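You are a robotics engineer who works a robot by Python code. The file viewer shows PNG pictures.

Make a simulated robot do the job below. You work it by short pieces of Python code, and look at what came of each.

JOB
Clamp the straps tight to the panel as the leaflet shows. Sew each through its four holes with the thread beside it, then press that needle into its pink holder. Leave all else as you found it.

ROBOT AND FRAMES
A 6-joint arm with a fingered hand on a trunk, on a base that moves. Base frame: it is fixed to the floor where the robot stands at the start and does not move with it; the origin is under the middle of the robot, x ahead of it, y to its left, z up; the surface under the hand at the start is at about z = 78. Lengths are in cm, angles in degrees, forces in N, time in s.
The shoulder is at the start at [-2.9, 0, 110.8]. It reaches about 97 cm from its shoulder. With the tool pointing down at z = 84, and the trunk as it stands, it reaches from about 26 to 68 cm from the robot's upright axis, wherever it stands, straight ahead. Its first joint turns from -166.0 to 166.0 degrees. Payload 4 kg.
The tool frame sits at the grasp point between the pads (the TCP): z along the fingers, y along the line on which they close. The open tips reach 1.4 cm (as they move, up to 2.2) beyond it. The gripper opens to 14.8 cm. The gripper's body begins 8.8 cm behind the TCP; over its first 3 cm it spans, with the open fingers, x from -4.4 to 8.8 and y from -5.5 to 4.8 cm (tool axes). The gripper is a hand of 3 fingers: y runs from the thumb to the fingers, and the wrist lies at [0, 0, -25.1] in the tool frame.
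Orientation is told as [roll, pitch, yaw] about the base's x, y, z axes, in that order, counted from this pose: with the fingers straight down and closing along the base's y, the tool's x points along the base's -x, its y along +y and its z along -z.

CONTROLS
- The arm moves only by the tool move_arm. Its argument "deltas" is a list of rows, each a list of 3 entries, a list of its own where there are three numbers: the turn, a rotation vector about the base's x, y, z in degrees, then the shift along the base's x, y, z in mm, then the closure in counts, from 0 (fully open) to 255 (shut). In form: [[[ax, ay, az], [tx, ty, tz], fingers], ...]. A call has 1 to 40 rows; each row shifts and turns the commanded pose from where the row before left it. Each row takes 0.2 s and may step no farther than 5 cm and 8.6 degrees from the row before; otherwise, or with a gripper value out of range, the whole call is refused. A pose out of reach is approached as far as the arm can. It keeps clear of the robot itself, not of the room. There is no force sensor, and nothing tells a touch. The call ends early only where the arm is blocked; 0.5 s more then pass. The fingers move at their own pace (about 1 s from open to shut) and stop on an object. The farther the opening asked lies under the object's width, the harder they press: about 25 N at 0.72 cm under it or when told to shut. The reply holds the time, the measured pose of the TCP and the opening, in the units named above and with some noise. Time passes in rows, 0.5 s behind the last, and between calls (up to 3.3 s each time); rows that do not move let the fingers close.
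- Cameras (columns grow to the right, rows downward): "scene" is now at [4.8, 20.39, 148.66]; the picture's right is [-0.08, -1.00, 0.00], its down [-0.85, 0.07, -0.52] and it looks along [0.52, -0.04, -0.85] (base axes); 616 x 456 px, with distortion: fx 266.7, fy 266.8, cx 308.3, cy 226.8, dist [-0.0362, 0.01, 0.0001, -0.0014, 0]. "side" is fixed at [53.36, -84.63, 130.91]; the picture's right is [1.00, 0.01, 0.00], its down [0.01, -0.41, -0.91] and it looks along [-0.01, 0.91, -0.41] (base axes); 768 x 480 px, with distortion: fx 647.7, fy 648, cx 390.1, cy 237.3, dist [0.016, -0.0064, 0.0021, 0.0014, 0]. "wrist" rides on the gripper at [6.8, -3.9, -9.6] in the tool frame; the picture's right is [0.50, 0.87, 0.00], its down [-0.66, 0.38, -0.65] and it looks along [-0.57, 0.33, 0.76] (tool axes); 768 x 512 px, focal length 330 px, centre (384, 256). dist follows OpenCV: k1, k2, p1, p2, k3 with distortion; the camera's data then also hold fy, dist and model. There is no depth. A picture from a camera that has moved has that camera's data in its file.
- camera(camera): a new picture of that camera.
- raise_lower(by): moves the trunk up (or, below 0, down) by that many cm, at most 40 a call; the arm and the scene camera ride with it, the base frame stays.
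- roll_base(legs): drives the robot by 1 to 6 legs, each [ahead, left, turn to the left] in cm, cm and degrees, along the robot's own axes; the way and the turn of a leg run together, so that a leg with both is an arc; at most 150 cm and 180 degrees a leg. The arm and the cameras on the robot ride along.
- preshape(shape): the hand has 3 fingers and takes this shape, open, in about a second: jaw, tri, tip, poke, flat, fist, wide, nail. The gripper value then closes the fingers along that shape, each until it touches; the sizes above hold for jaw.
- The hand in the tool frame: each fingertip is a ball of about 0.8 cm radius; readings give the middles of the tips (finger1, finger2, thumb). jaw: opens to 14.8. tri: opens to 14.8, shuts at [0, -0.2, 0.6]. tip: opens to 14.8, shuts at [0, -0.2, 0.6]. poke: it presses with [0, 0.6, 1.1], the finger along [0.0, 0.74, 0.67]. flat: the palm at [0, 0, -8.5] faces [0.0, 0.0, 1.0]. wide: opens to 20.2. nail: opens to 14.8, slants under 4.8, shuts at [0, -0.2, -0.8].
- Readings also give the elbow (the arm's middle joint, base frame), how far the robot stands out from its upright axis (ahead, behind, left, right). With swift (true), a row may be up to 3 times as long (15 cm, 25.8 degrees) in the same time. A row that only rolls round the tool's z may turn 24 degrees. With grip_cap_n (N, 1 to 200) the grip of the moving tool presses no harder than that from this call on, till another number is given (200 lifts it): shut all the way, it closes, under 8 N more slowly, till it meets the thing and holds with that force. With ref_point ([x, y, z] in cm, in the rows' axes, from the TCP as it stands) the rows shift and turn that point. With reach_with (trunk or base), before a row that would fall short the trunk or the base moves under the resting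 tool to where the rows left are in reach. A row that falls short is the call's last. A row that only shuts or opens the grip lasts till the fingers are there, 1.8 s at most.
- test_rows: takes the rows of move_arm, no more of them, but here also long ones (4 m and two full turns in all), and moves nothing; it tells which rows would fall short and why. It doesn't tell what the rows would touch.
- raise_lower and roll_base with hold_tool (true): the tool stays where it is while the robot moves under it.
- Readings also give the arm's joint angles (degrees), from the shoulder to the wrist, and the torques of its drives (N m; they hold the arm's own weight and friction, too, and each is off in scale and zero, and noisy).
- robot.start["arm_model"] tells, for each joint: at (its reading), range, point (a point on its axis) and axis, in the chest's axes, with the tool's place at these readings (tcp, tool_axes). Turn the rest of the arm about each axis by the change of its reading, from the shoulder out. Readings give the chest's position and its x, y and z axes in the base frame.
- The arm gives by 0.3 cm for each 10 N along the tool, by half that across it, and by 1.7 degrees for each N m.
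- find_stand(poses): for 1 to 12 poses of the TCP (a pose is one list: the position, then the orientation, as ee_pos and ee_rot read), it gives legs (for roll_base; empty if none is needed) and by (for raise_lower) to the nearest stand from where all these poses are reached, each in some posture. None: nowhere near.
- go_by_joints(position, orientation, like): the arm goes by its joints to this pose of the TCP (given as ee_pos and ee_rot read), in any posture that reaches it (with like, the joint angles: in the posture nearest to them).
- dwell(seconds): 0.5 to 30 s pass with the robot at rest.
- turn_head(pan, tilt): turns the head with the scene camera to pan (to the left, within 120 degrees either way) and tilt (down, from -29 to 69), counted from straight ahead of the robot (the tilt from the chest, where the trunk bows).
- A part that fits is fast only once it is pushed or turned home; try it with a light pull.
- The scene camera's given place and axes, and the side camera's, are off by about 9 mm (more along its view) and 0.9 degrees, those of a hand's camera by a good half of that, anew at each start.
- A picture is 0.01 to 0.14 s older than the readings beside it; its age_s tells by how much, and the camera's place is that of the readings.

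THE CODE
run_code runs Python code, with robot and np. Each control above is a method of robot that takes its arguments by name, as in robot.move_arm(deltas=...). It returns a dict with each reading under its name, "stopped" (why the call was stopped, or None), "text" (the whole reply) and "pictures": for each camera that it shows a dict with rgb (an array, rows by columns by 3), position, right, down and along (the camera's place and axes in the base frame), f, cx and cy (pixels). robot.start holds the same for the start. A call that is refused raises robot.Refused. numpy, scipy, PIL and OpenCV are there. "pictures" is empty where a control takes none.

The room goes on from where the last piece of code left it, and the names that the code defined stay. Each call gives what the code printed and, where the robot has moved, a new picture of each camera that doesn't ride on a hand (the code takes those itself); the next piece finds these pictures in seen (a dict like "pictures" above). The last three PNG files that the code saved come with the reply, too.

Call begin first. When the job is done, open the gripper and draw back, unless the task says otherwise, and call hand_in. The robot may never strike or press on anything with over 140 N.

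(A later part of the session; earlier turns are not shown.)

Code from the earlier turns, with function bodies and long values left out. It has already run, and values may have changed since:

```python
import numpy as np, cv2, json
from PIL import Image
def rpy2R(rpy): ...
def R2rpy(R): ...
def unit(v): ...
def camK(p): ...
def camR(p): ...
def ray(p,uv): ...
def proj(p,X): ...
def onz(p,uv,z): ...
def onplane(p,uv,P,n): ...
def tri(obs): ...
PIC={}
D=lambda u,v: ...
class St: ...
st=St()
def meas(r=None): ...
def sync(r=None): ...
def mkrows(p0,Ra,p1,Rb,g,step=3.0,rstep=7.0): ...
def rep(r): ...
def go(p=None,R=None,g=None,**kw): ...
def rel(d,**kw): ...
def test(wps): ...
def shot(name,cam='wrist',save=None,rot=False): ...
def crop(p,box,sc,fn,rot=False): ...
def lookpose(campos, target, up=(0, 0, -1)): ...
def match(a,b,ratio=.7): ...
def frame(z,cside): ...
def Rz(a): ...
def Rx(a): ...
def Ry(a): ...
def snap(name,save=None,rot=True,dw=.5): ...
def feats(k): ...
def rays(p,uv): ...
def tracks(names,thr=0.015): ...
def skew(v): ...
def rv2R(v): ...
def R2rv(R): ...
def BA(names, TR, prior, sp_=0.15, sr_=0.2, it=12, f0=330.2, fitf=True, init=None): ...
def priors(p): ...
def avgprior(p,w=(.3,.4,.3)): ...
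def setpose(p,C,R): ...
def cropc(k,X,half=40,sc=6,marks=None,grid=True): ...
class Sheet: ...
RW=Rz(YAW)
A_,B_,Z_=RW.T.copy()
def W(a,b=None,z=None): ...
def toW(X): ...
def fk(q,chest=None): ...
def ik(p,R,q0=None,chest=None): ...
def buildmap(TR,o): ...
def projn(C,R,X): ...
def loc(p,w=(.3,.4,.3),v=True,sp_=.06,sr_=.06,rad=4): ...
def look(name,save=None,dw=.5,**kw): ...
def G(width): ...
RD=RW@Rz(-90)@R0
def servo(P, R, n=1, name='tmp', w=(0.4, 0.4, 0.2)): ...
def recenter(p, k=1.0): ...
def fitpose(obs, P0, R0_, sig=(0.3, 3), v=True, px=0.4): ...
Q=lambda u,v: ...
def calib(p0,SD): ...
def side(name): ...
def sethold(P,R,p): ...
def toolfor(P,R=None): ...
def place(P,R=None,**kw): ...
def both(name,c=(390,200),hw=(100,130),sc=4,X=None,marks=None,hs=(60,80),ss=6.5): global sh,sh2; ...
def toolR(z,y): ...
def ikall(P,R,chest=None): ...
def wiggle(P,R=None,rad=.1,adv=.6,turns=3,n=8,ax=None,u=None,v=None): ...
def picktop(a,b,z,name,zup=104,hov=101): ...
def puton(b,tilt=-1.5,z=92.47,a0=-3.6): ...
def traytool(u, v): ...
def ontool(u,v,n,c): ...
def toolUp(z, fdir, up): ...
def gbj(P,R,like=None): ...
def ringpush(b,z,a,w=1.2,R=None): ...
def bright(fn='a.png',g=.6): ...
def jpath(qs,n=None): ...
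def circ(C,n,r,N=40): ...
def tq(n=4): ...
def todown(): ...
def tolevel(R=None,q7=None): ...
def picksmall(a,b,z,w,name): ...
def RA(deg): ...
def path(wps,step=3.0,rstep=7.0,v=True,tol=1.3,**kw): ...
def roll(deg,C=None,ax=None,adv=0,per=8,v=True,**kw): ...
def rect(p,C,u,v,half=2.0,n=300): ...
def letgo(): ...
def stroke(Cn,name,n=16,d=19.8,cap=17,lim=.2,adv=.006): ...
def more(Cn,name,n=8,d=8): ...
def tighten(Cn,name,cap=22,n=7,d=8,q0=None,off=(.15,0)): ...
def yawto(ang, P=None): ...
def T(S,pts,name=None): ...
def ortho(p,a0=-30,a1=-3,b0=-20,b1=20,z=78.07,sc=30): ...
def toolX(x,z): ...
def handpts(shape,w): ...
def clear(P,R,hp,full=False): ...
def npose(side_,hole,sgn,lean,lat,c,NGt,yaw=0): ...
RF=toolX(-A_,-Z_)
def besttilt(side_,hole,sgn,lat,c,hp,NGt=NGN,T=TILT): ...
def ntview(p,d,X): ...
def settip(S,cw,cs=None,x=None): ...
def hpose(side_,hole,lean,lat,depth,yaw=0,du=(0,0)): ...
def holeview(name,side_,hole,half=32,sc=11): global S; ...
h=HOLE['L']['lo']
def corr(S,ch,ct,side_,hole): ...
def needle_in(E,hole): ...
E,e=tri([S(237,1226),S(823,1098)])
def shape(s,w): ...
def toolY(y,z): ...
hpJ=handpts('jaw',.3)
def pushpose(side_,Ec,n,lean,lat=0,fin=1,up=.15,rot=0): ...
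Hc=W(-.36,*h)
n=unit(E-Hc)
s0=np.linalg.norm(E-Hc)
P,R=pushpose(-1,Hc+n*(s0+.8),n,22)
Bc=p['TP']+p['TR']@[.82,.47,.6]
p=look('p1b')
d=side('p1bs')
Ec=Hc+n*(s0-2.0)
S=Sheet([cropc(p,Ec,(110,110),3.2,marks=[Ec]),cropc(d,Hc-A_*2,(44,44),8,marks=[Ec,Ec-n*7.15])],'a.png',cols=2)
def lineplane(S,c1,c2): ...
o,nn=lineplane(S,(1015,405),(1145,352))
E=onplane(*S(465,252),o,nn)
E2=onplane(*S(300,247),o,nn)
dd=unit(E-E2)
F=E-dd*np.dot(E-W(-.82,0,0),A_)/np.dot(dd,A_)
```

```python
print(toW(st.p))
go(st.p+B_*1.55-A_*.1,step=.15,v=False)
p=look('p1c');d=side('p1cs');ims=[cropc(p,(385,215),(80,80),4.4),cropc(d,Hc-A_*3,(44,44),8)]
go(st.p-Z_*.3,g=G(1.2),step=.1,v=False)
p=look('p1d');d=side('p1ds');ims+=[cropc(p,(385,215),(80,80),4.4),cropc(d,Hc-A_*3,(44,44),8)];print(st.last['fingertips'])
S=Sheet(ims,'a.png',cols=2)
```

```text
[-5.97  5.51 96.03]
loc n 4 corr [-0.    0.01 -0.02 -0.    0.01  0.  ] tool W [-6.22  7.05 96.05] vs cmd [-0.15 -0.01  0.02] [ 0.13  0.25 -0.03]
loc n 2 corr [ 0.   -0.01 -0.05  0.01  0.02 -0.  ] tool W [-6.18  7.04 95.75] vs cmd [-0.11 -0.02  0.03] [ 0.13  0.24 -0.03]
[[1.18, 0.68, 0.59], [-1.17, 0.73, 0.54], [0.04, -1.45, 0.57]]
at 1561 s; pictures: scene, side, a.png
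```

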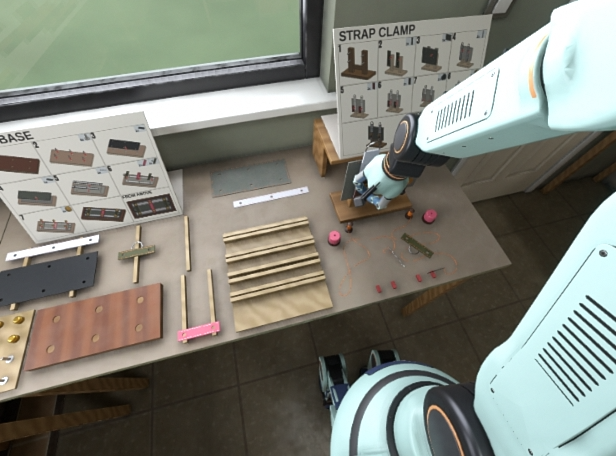

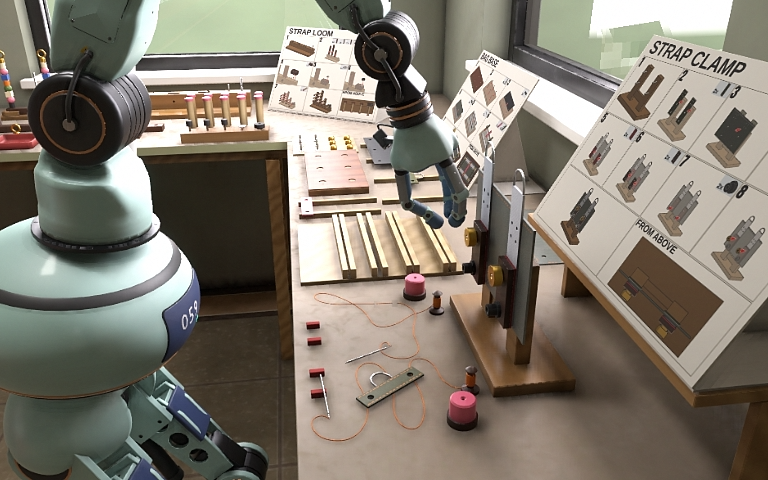

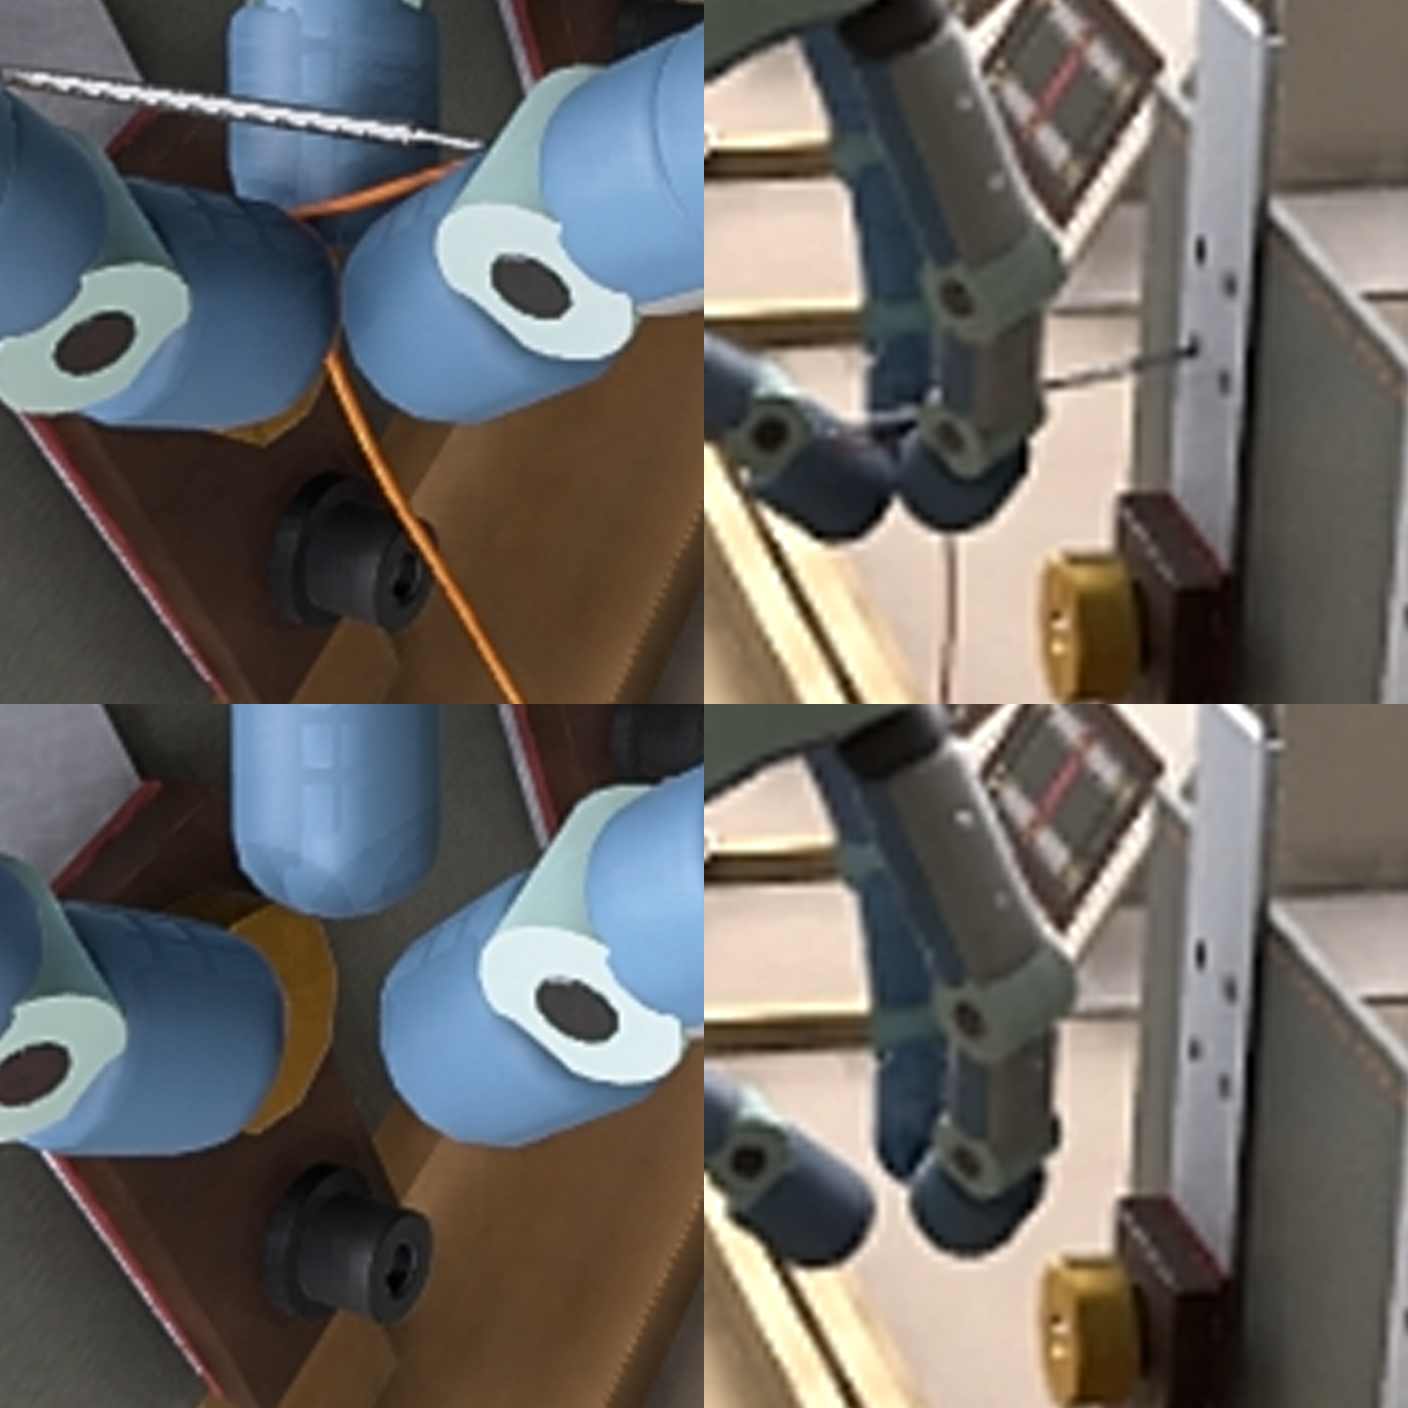

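```python
path([(W(-12,6,98),RD,G(6)),(W(-17,2,90),RD)],v=False)
p=look('f1');go(W(-17,10,90),v=False);p2=look('f2')
Image.fromarray(np.vstack([ortho(p)[:,150:],ortho(p2)[:,150:]])).save('a.png');print(st.last['joint angles'])
```

```text
loc n 16 corr [-0.01 -0.01  0.01 -0.04  0.02  0.01] tool W [-17.17   1.92  89.98] vs cmd [-0.17 -0.08 -0.02] [0.02 0.19 0.01]
loc n 9 corr [-0.    0.03  0.02  0.01  0.03 -0.03] tool W [-17.16   9.97  90.14] vs cmd [-0.16 -0.03  0.14] [0.02 0.17 0.05]
[-4.2, 12.8, 0.0, 131.9, -1.5, 27.1, -4.2]
at 1569 s; pictures: scene, side, a.png
```

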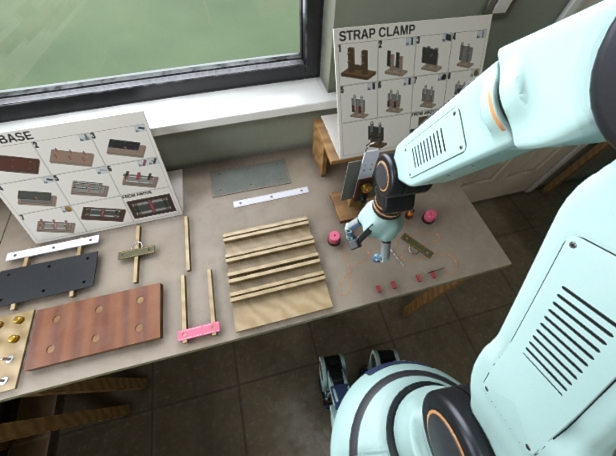

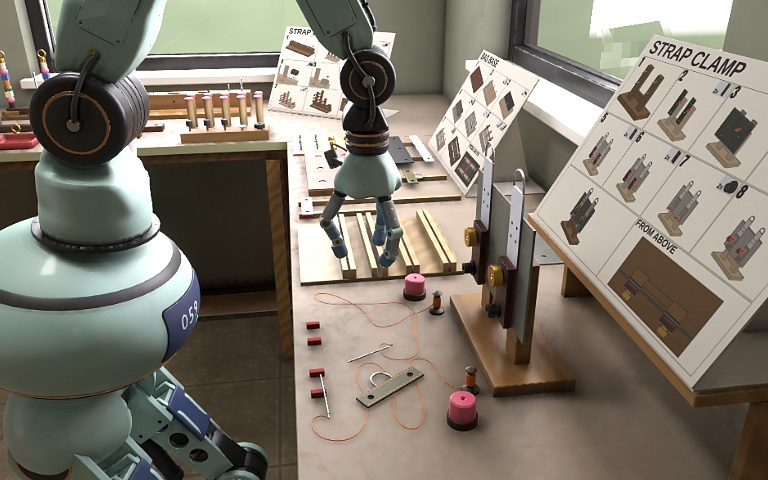

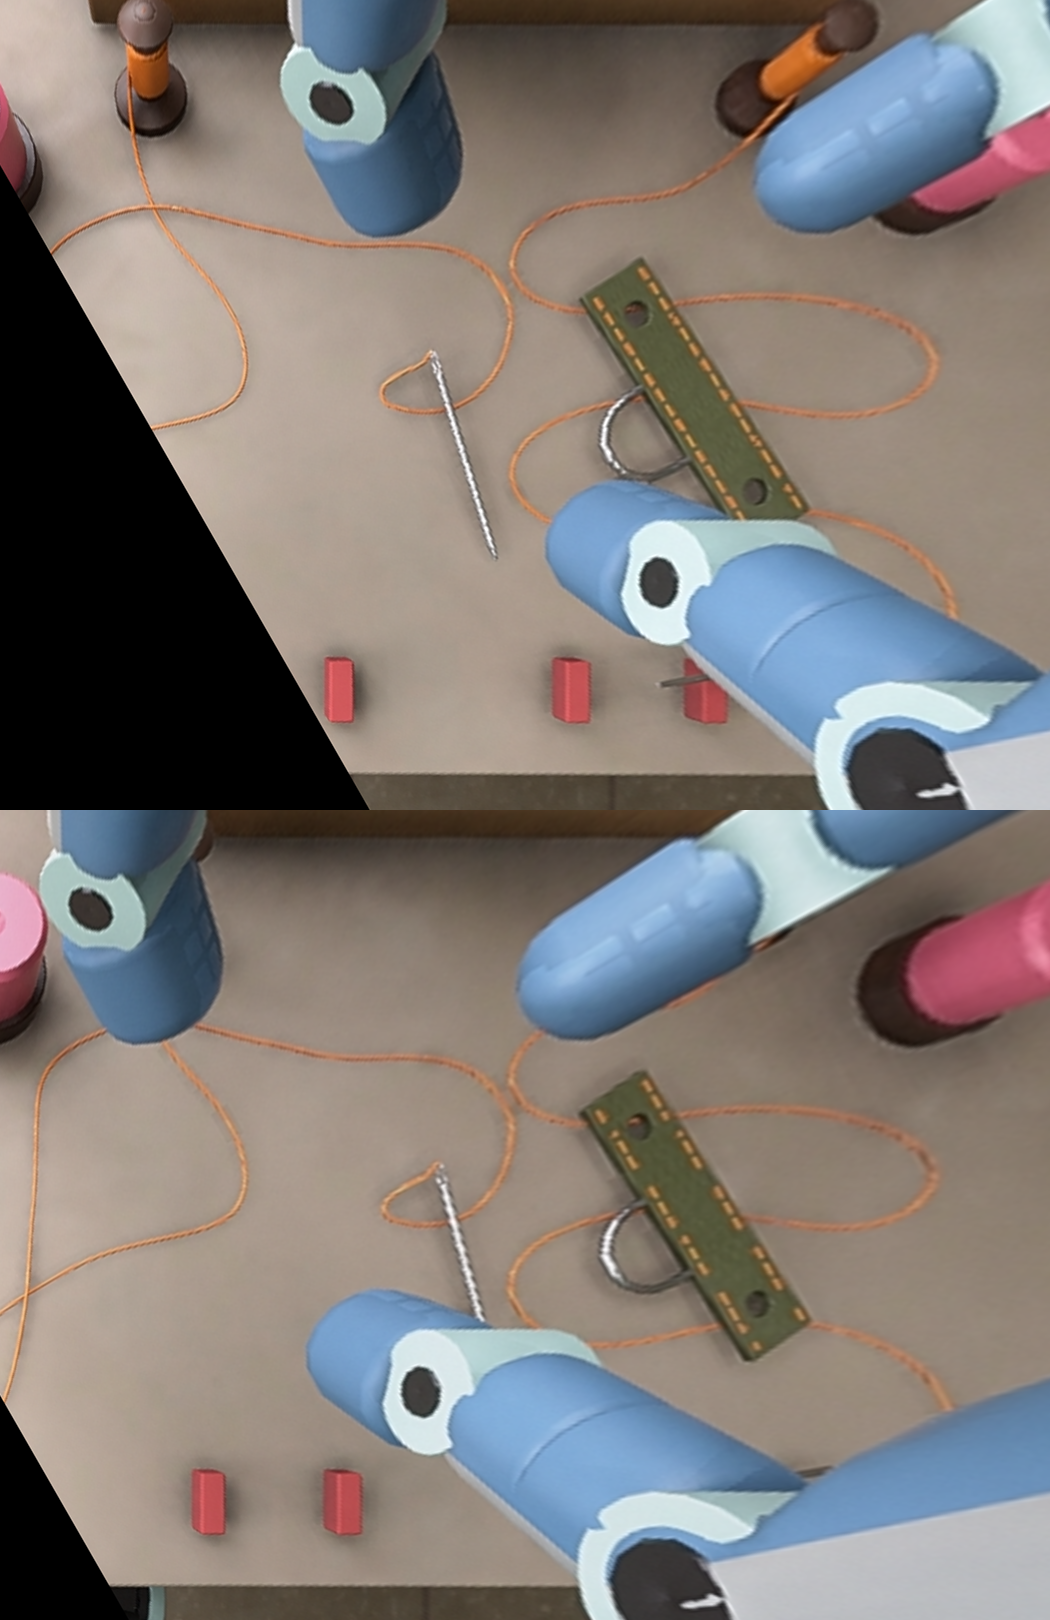

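```python
def OW(x,y,z=78.13,x0=0): return W(-3-y/30,20-(x+x0)/30,z)
nLe=OW(432,352,78.2,150);nLt=OW(497,558,78.13,150)
def yaw_for(v,axis=1):
    # angle for yawto so that tool axis (1=y,0=x) lies along v
    a0=RD[:,axis];return np.degrees(np.arctan2(np.cross(a0,v)[2],np.dot(a0[:2],v[:2])))
ang=yaw_for(nLt-nLe);print(ang)
go(W(-17,2,90),v=False);shape('nail',5);yawto(ang);print(st.last['joint angles'])
P=nLe+Z_*3.5;go(P,v=False);p=look('y0');recenter(p,1)
S=Sheet([cropc(p,nLe*.6+nLt*.4,(110,110),4.5,marks=[nLe,nLt])],'a.png')
```

```text
-162.48774384246724
[8.6, 14.4, 0.0, 129.1, 3.1, 28.2, 141.6]
loc n 0 corr [0. 0. 0. 0. 0. 0.] tool W [-14.76   0.63  81.7 ] vs cmd [-0.02  0.03  0.  ] [ 0.14 -0.04 -0.01]
at 1580 s; pictures: scene, side, a.png
```

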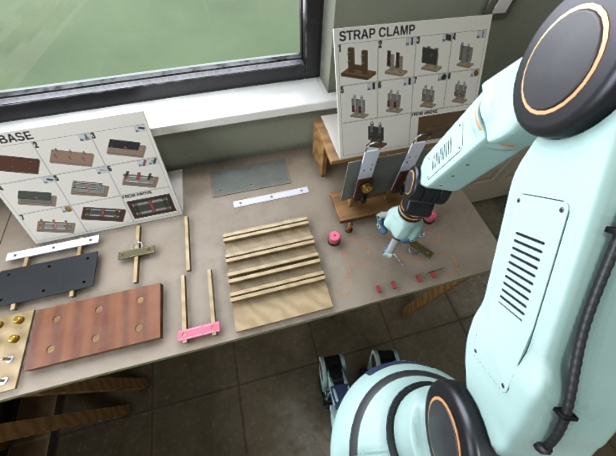

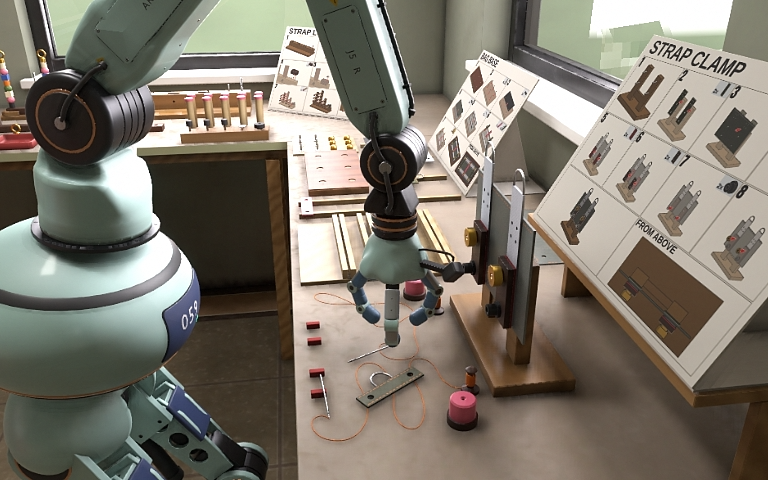

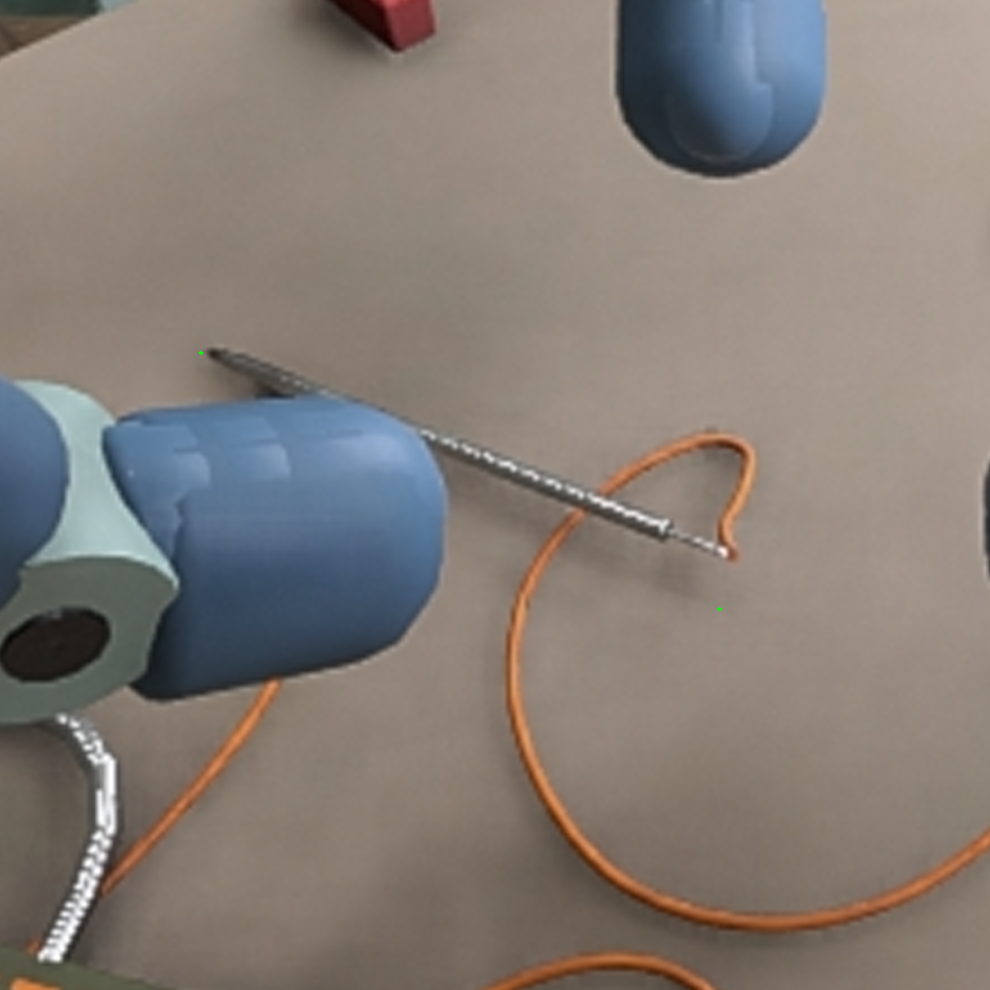

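```python
nLe,e=tri([S(732,556),(PIC['f1'],proj(PIC['f1'],OW(432,352,78.07,150))),(PIC['f2'],proj(PIC['f2'],OW(438,1164-810,78.07,150)))]);print(toW(nLe),e)
nLt=onplane(*S(206,351),W(0,0,78.1),Z_);print(toW(nLt),np.linalg.norm(nLt-nLe))
ang=yaw_for(nLt-nLe);yawto(ang)
Pg=nLe-st.R@[0,-.4,0];Pg[2]=80;go(Pg,g=G(1.7),v=False,grip_cap_n=3);p=look('y1');recenter(p,1);i0=cropc(p,(400,200),(100,100),3.5,marks=[nLt,nLe])
def touchdown(Pg,z0=78.4,zmin=77.7,thr=1.0):
    Pg=Pg.copy();Pg[2]=z0;go(Pg,step=.5,v=False);t0=tq(2)
    for z in np.arange(z0-.15,zmin,-.1):
        Pg[2]=z;go(Pg,v=False);t=tq(1)
        if (t[1]-t0[1])+(t[3]-t0[3])>2*thr: break
    print('down at',round(z,2),st.last['ee_pos'][2],np.round(t-t0,2),st.last['fingertips'])
touchdown(Pg)
p=look('y2');S=Sheet([i0,cropc(p,(400,200),(100,100),3.5,marks=[nLt,nLe])],'a.png')
```

```text
[-14.93   0.88  78.7 ] [array([1.4, 0.2]), array([ 0.2, -0.5]), array([0.6, 0.2])]
[-21.6  -1.5  78.1] 7.107977765933937
loc n 0 corr [0. 0. 0. 0. 0. 0.] tool W [-15.33   0.74  80.  ] vs cmd [-0.02 -0.   -0.  ] [ 0.15 -0.   -0.03]
down at 77.75 77.92 [ 0.26  1.51 -0.34  0.83 -0.01 -0.07 -0.02] [[1.42, 0.79, -0.78], [-1.38, 0.76, -0.83], [-0.03, -1.6, -0.8]]
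loc n 0 corr [0. 0. 0. 0. 0. 0.] tool W [-15.51   0.78  77.87] vs cmd [-0.2   0.04  0.12] [ 0.03  0.02 -0.02]
at 1593 s; pictures: scene, side, a.png
```

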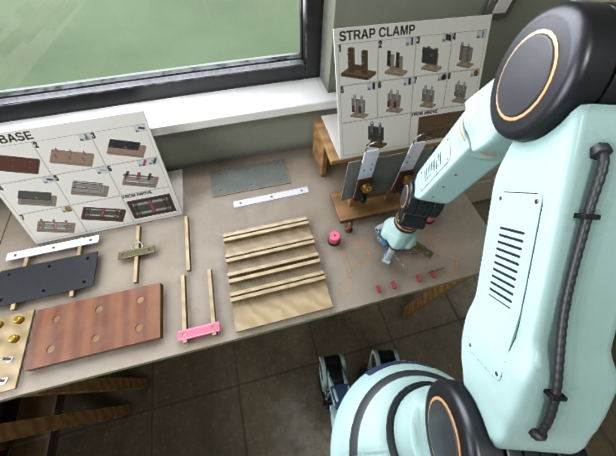

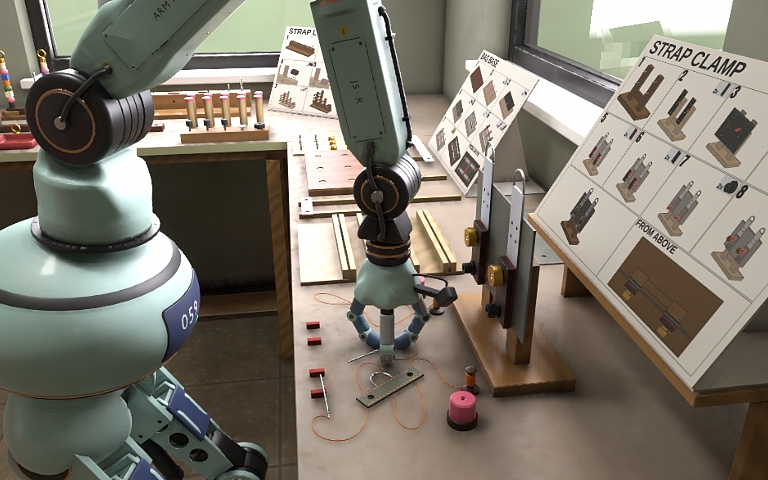

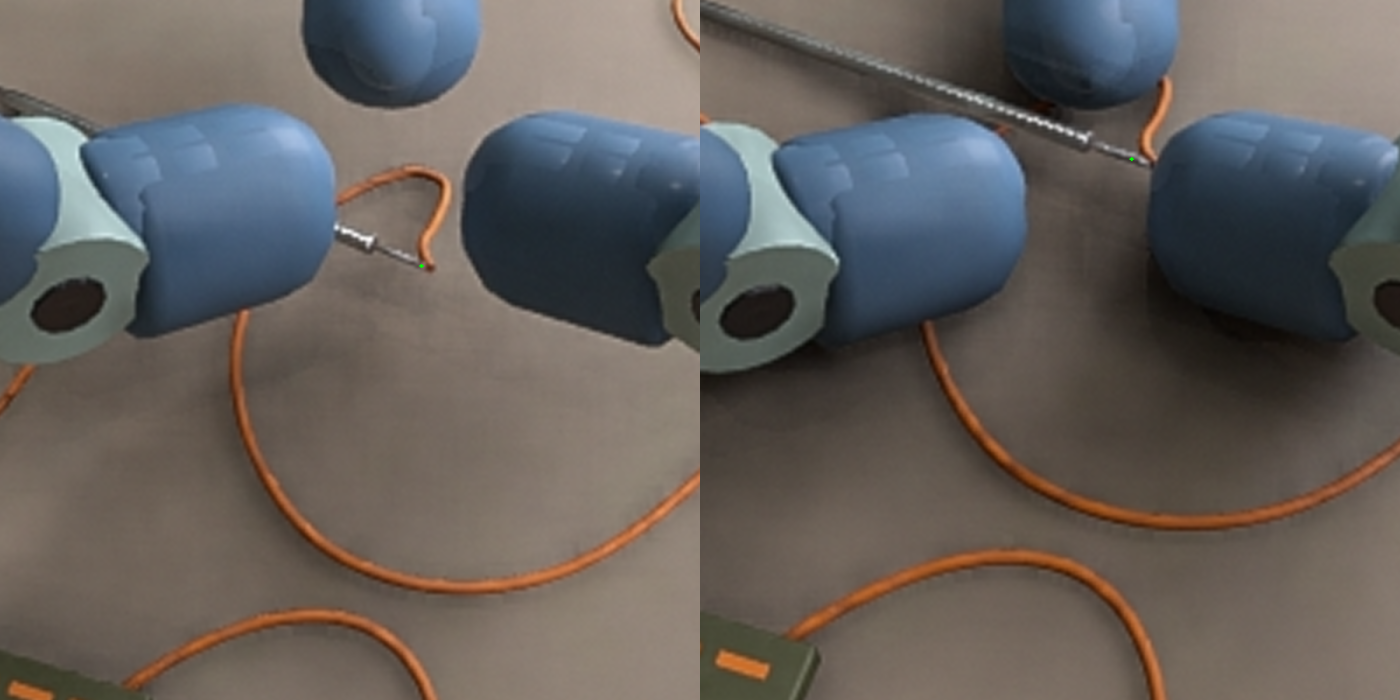

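```python
Pg[2]=78.27;Pg+=A_*.1;go(Pg,v=False)
ims=[]
for w_ in (1.2,.8,.45,0):
    go(g=G(w_),v=False,grip_cap_n=4);p=look('y3',v=False);print(w_,st.last['grip_width'],st.last['fingertips'],np.round(toW(p['TP']),2))
    ims.append(cropc(p,(440,225),(130,80),2.6))
for i in range(2):
    rel([0,0,.8],step=.4,v=False);p=snap('y4');print(st.last['grip_width'],st.last['fingertips']);ims.append(cropc(p,(440,225),(130,80),2.6))
S=Sheet(ims,'a.png',cols=2)
```

```text
1.2 1.16 [[1.22, 0.76, -0.8], [-1.22, 0.78, -0.75], [-0.03, -1.39, -0.81]] [-15.33   0.79  78.31]
0.8 0.79 [[1.01, 0.61, -0.83], [-1.03, 0.59, -0.78], [0.04, -1.16, -0.75]] [-15.33   0.79  78.31]
0.45 0.42 [[0.83, 0.47, -0.86], [-0.82, 0.47, -0.78], [0.0, -1.04, -0.85]] [-15.33   0.78  78.31]
0 0.0 [[0.52, 0.39, -0.8], [-0.63, 0.38, -0.64], [-0.05, -0.73, -0.69]] [-15.33   0.79  78.31]
0.0 [[0.52, 0.39, -0.8], [-0.63, 0.38, -0.64], [-0.05, -0.73, -0.69]]
0.0 [[0.52, 0.39, -0.8], [-0.63, 0.38, -0.64], [-0.05, -0.73, -0.69]]
at 1606 s; pictures: scene, side, a.png
```

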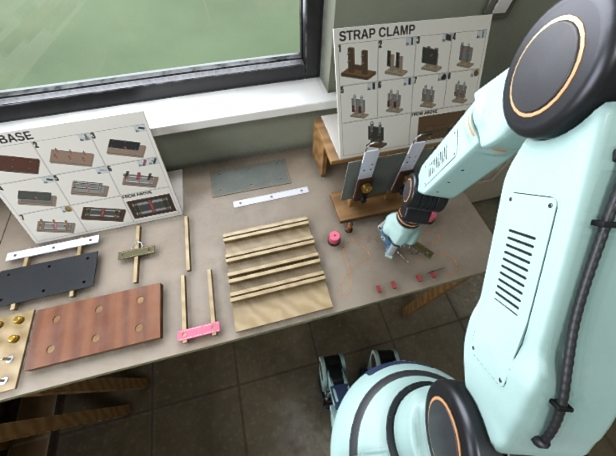

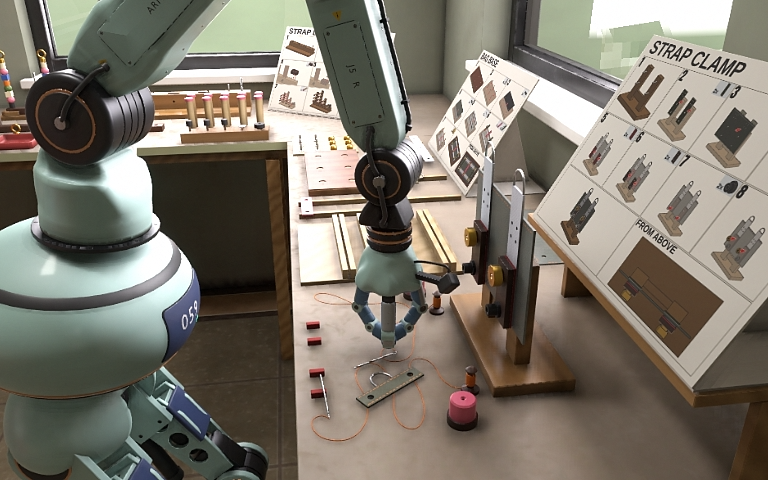

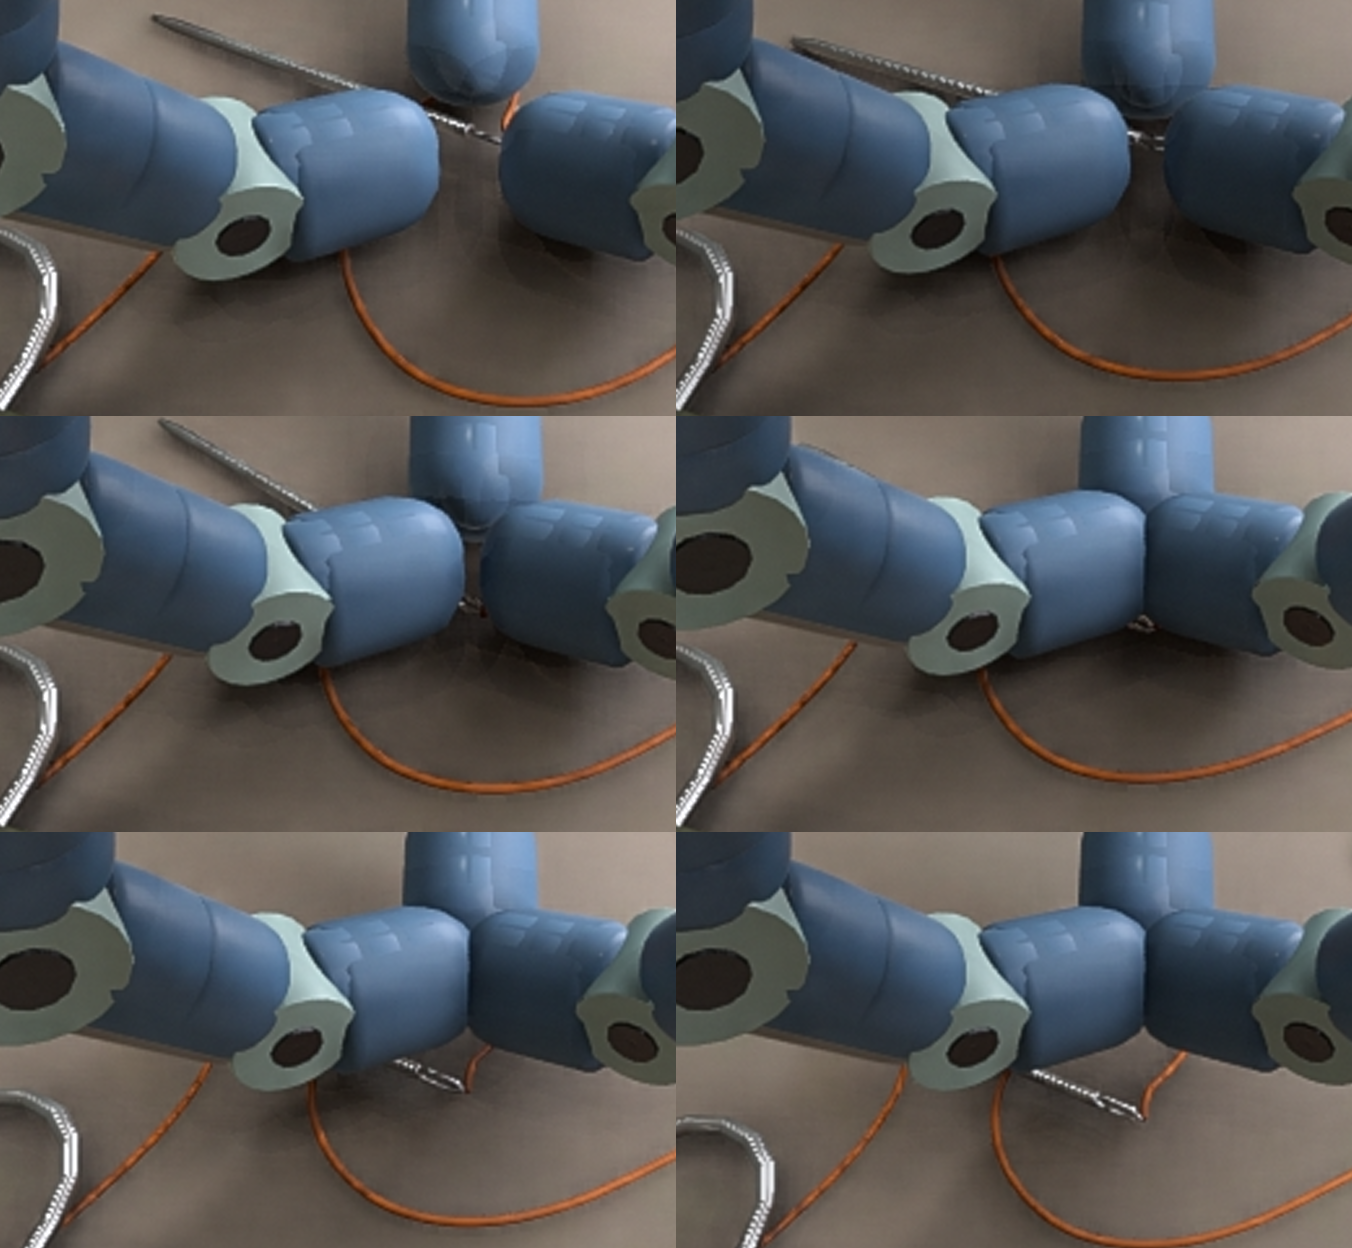

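```python
go(st.p+Z_*2.2,g=G(5),v=False);p=look('y5');go(st.p-st.R[:,1]*0+st.R@[-3,2.5,-1],v=False);p2=look('y6')
C=W(-17.5,-.5,78.2)
S=Sheet([cropc(p,C,(100,100),4),cropc(p2,C,(100,100),4)],'a.png')
```

```text
loc n 0 corr [0. 0. 0. 0. 0. 0.] tool W [-15.34   0.82  82.21] vs cmd [-0.13  0.08  0.14] [ 0.04  0.   -0.01]
loc n 0 corr [0. 0. 0. 0. 0. 0.] tool W [-18.76   2.78  83.19] vs cmd [-0.19  0.05  0.11] [-0.02 -0.07  0.04]
at 1609 s; pictures: scene, side, a.png
```

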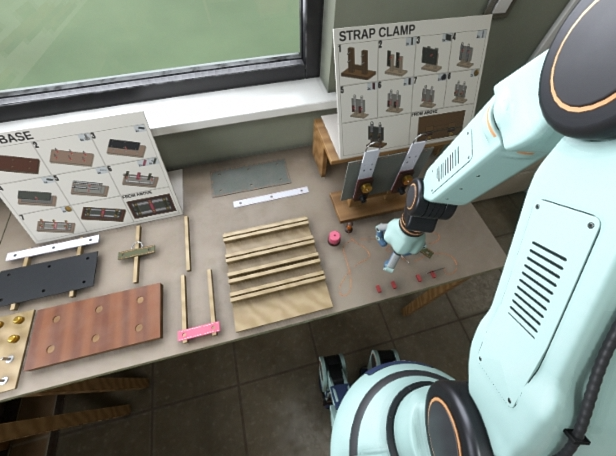

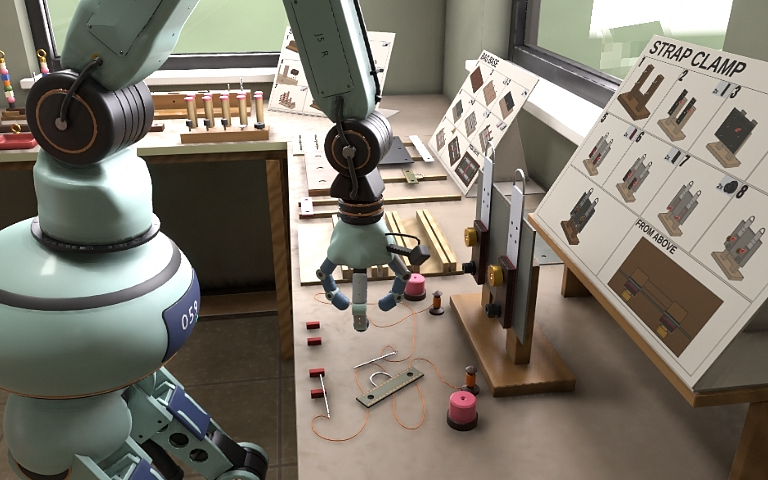

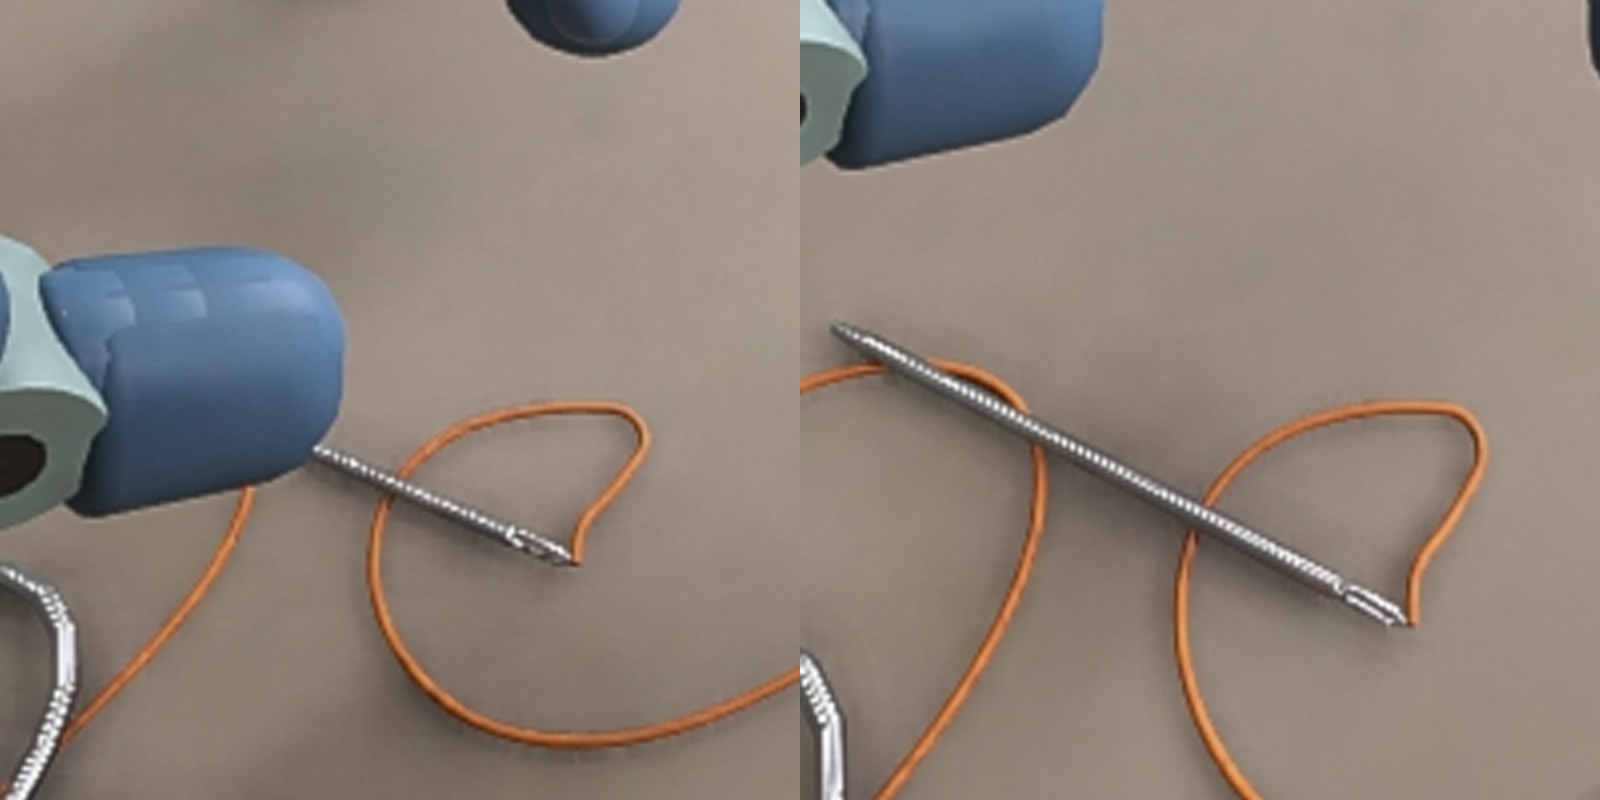

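```python
nLe,e=tri([S(578,565),S(1412,626)]);print(toW(nLe),e)
o,dd=ray(*S(831,324));ts=np.linspace(10,25,3000);Xs=o+ts[:,None]*dd;i=np.argsort(np.abs(np.linalg.norm(Xs-nLe,axis=1)-7.15))[:6];nLt=Xs[i[np.argmin(np.abs(Xs[i,2]-78.4))]];print(toW(nLt))
ang=yaw_for(nLt-nLe);yawto(ang)
Pg=nLe-st.R@[0,-.45,0];Pg[2]=80;go(Pg,g=G(1.7),v=False,grip_cap_n=3);p=look('y1');recenter(p,1);i0=cropc(p,(400,200),(100,100),3.5,marks=[nLt,nLe])
touchdown(Pg,thr=.6)
p=look('y2');S=Sheet([i0,cropc(p,(400,200),(100,100),3.5,marks=[nLt,nLe])],'a.png');print(np.round(p['TR'].T@(nLe-p['TP']),2))
```

```text
[-14.33  -0.21  78.28] [array([-0.4,  0.1]), array([ 0.5, -0.1])]
[-20.83  -3.19  78.37]
loc n 0 corr [0. 0. 0. 0. 0. 0.] tool W [-14.83  -0.32  79.93] vs cmd [-0.08  0.08 -0.07] [-0.18 -0.15  0.14]
down at 77.85 77.91 [ 0.15  0.96 -0.16  0.67 -0.01  0.2  -0.03] [[1.35, 0.81, -0.91], [-1.43, 0.87, -0.8], [0.02, -1.69, -0.84]]
loc n 0 corr [0. 0. 0. 0. 0. 0.] tool W [-14.87  -0.47  77.94] vs cmd [-0.12 -0.07  0.09] [-0.03 -0.03  0.05]
[-0.01 -0.59 -0.34]
at 1620 s; pictures: scene, side, a.png
```

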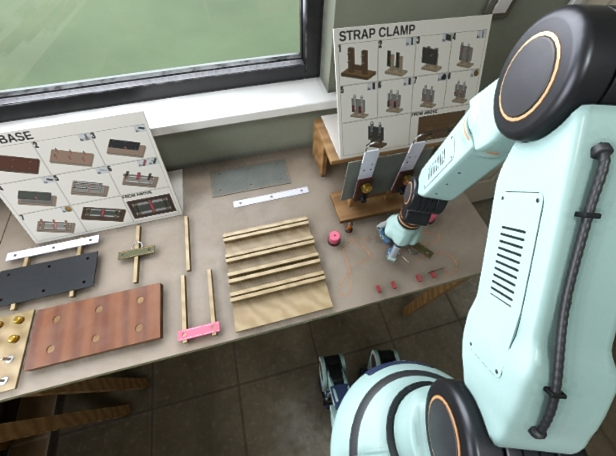

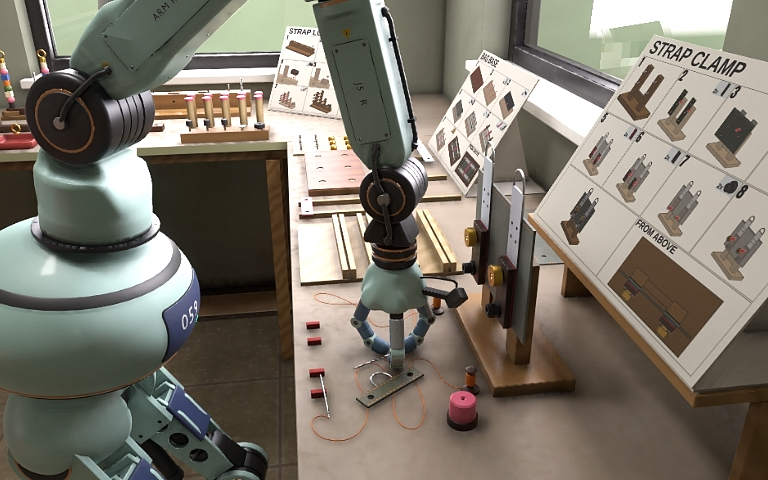

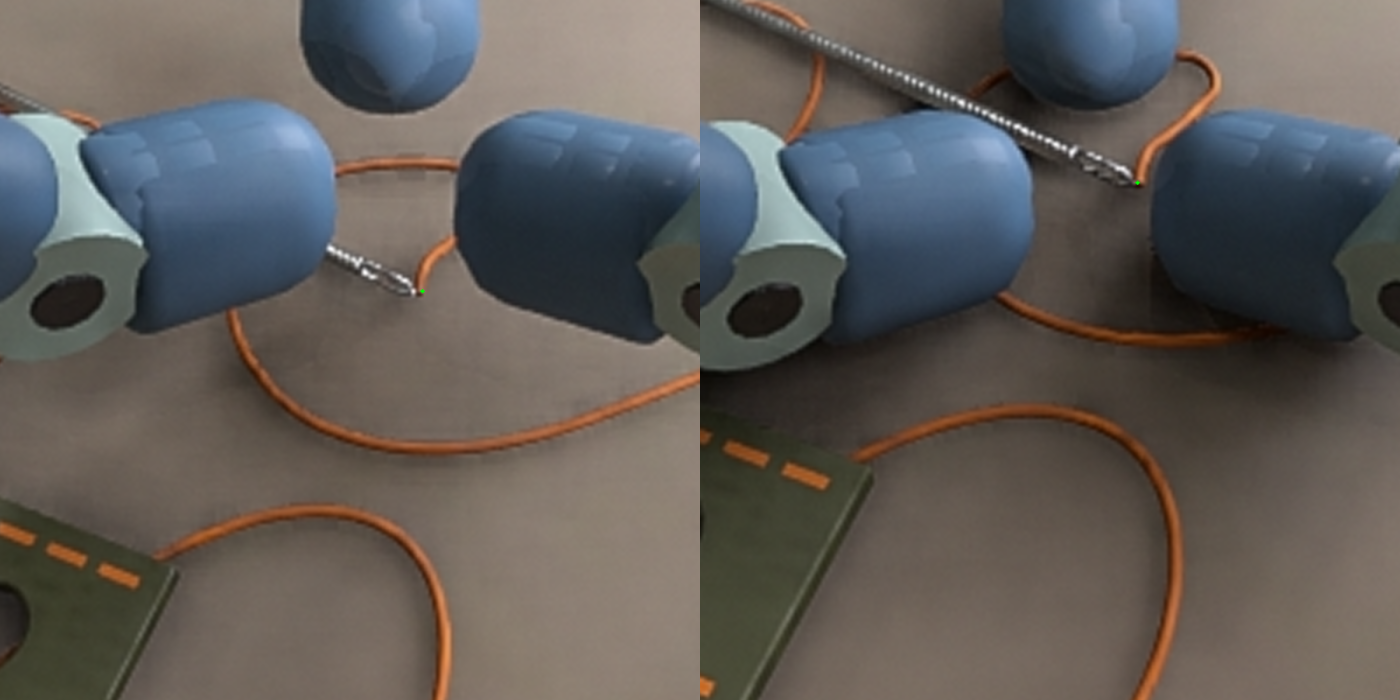

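```python
ims=[]
for w_ in (1.2,.8,.45,0):
    go(g=G(w_),v=False,grip_cap_n=4);p=look('y3',v=False);print(w_,st.last['grip_width'],st.last['fingertips'],np.round(toW(p['TP']),2))
    ims.append(cropc(p,(440,235),(130,80),2.6))
for i in range(2):
    rel([0,0,.8],step=.4,v=False);p=snap('y4');print(st.last['grip_width'],st.last['fingertips']);ims.append(cropc(p,(440,235),(130,80),2.6))
S=Sheet(ims,'a.png',cols=2)
```

```text
1.2 1.25 [[1.26, 0.69, -0.76], [-1.12, 0.62, -0.95], [0.09, -1.37, -0.81]] [-14.85  -0.44  78.  ]
0.8 0.91 [[1.03, 0.52, -0.8], [-1.14, 0.49, -0.96], [0.03, -1.17, -0.85]] [-14.86  -0.44  77.99]
0.45 0.52 [[0.91, 0.52, -0.77], [-0.84, 0.48, -0.85], [-0.05, -1.14, -0.84]] [-14.85  -0.44  77.99]
0 0.0 [[0.79, 0.38, -0.63], [-0.57, 0.47, -0.57], [0.01, -0.73, -0.61]] [-14.84  -0.5   78.01]
0.0 [[0.79, 0.38, -0.63], [-0.46, 0.55, -0.68], [0.01, -0.58, -0.64]]
0.0 [[0.79, 0.38, -0.63], [-0.46, 0.55, -0.68], [0.01, -0.58, -0.64]]
at 1630 s; pictures: scene, side, a.png
```

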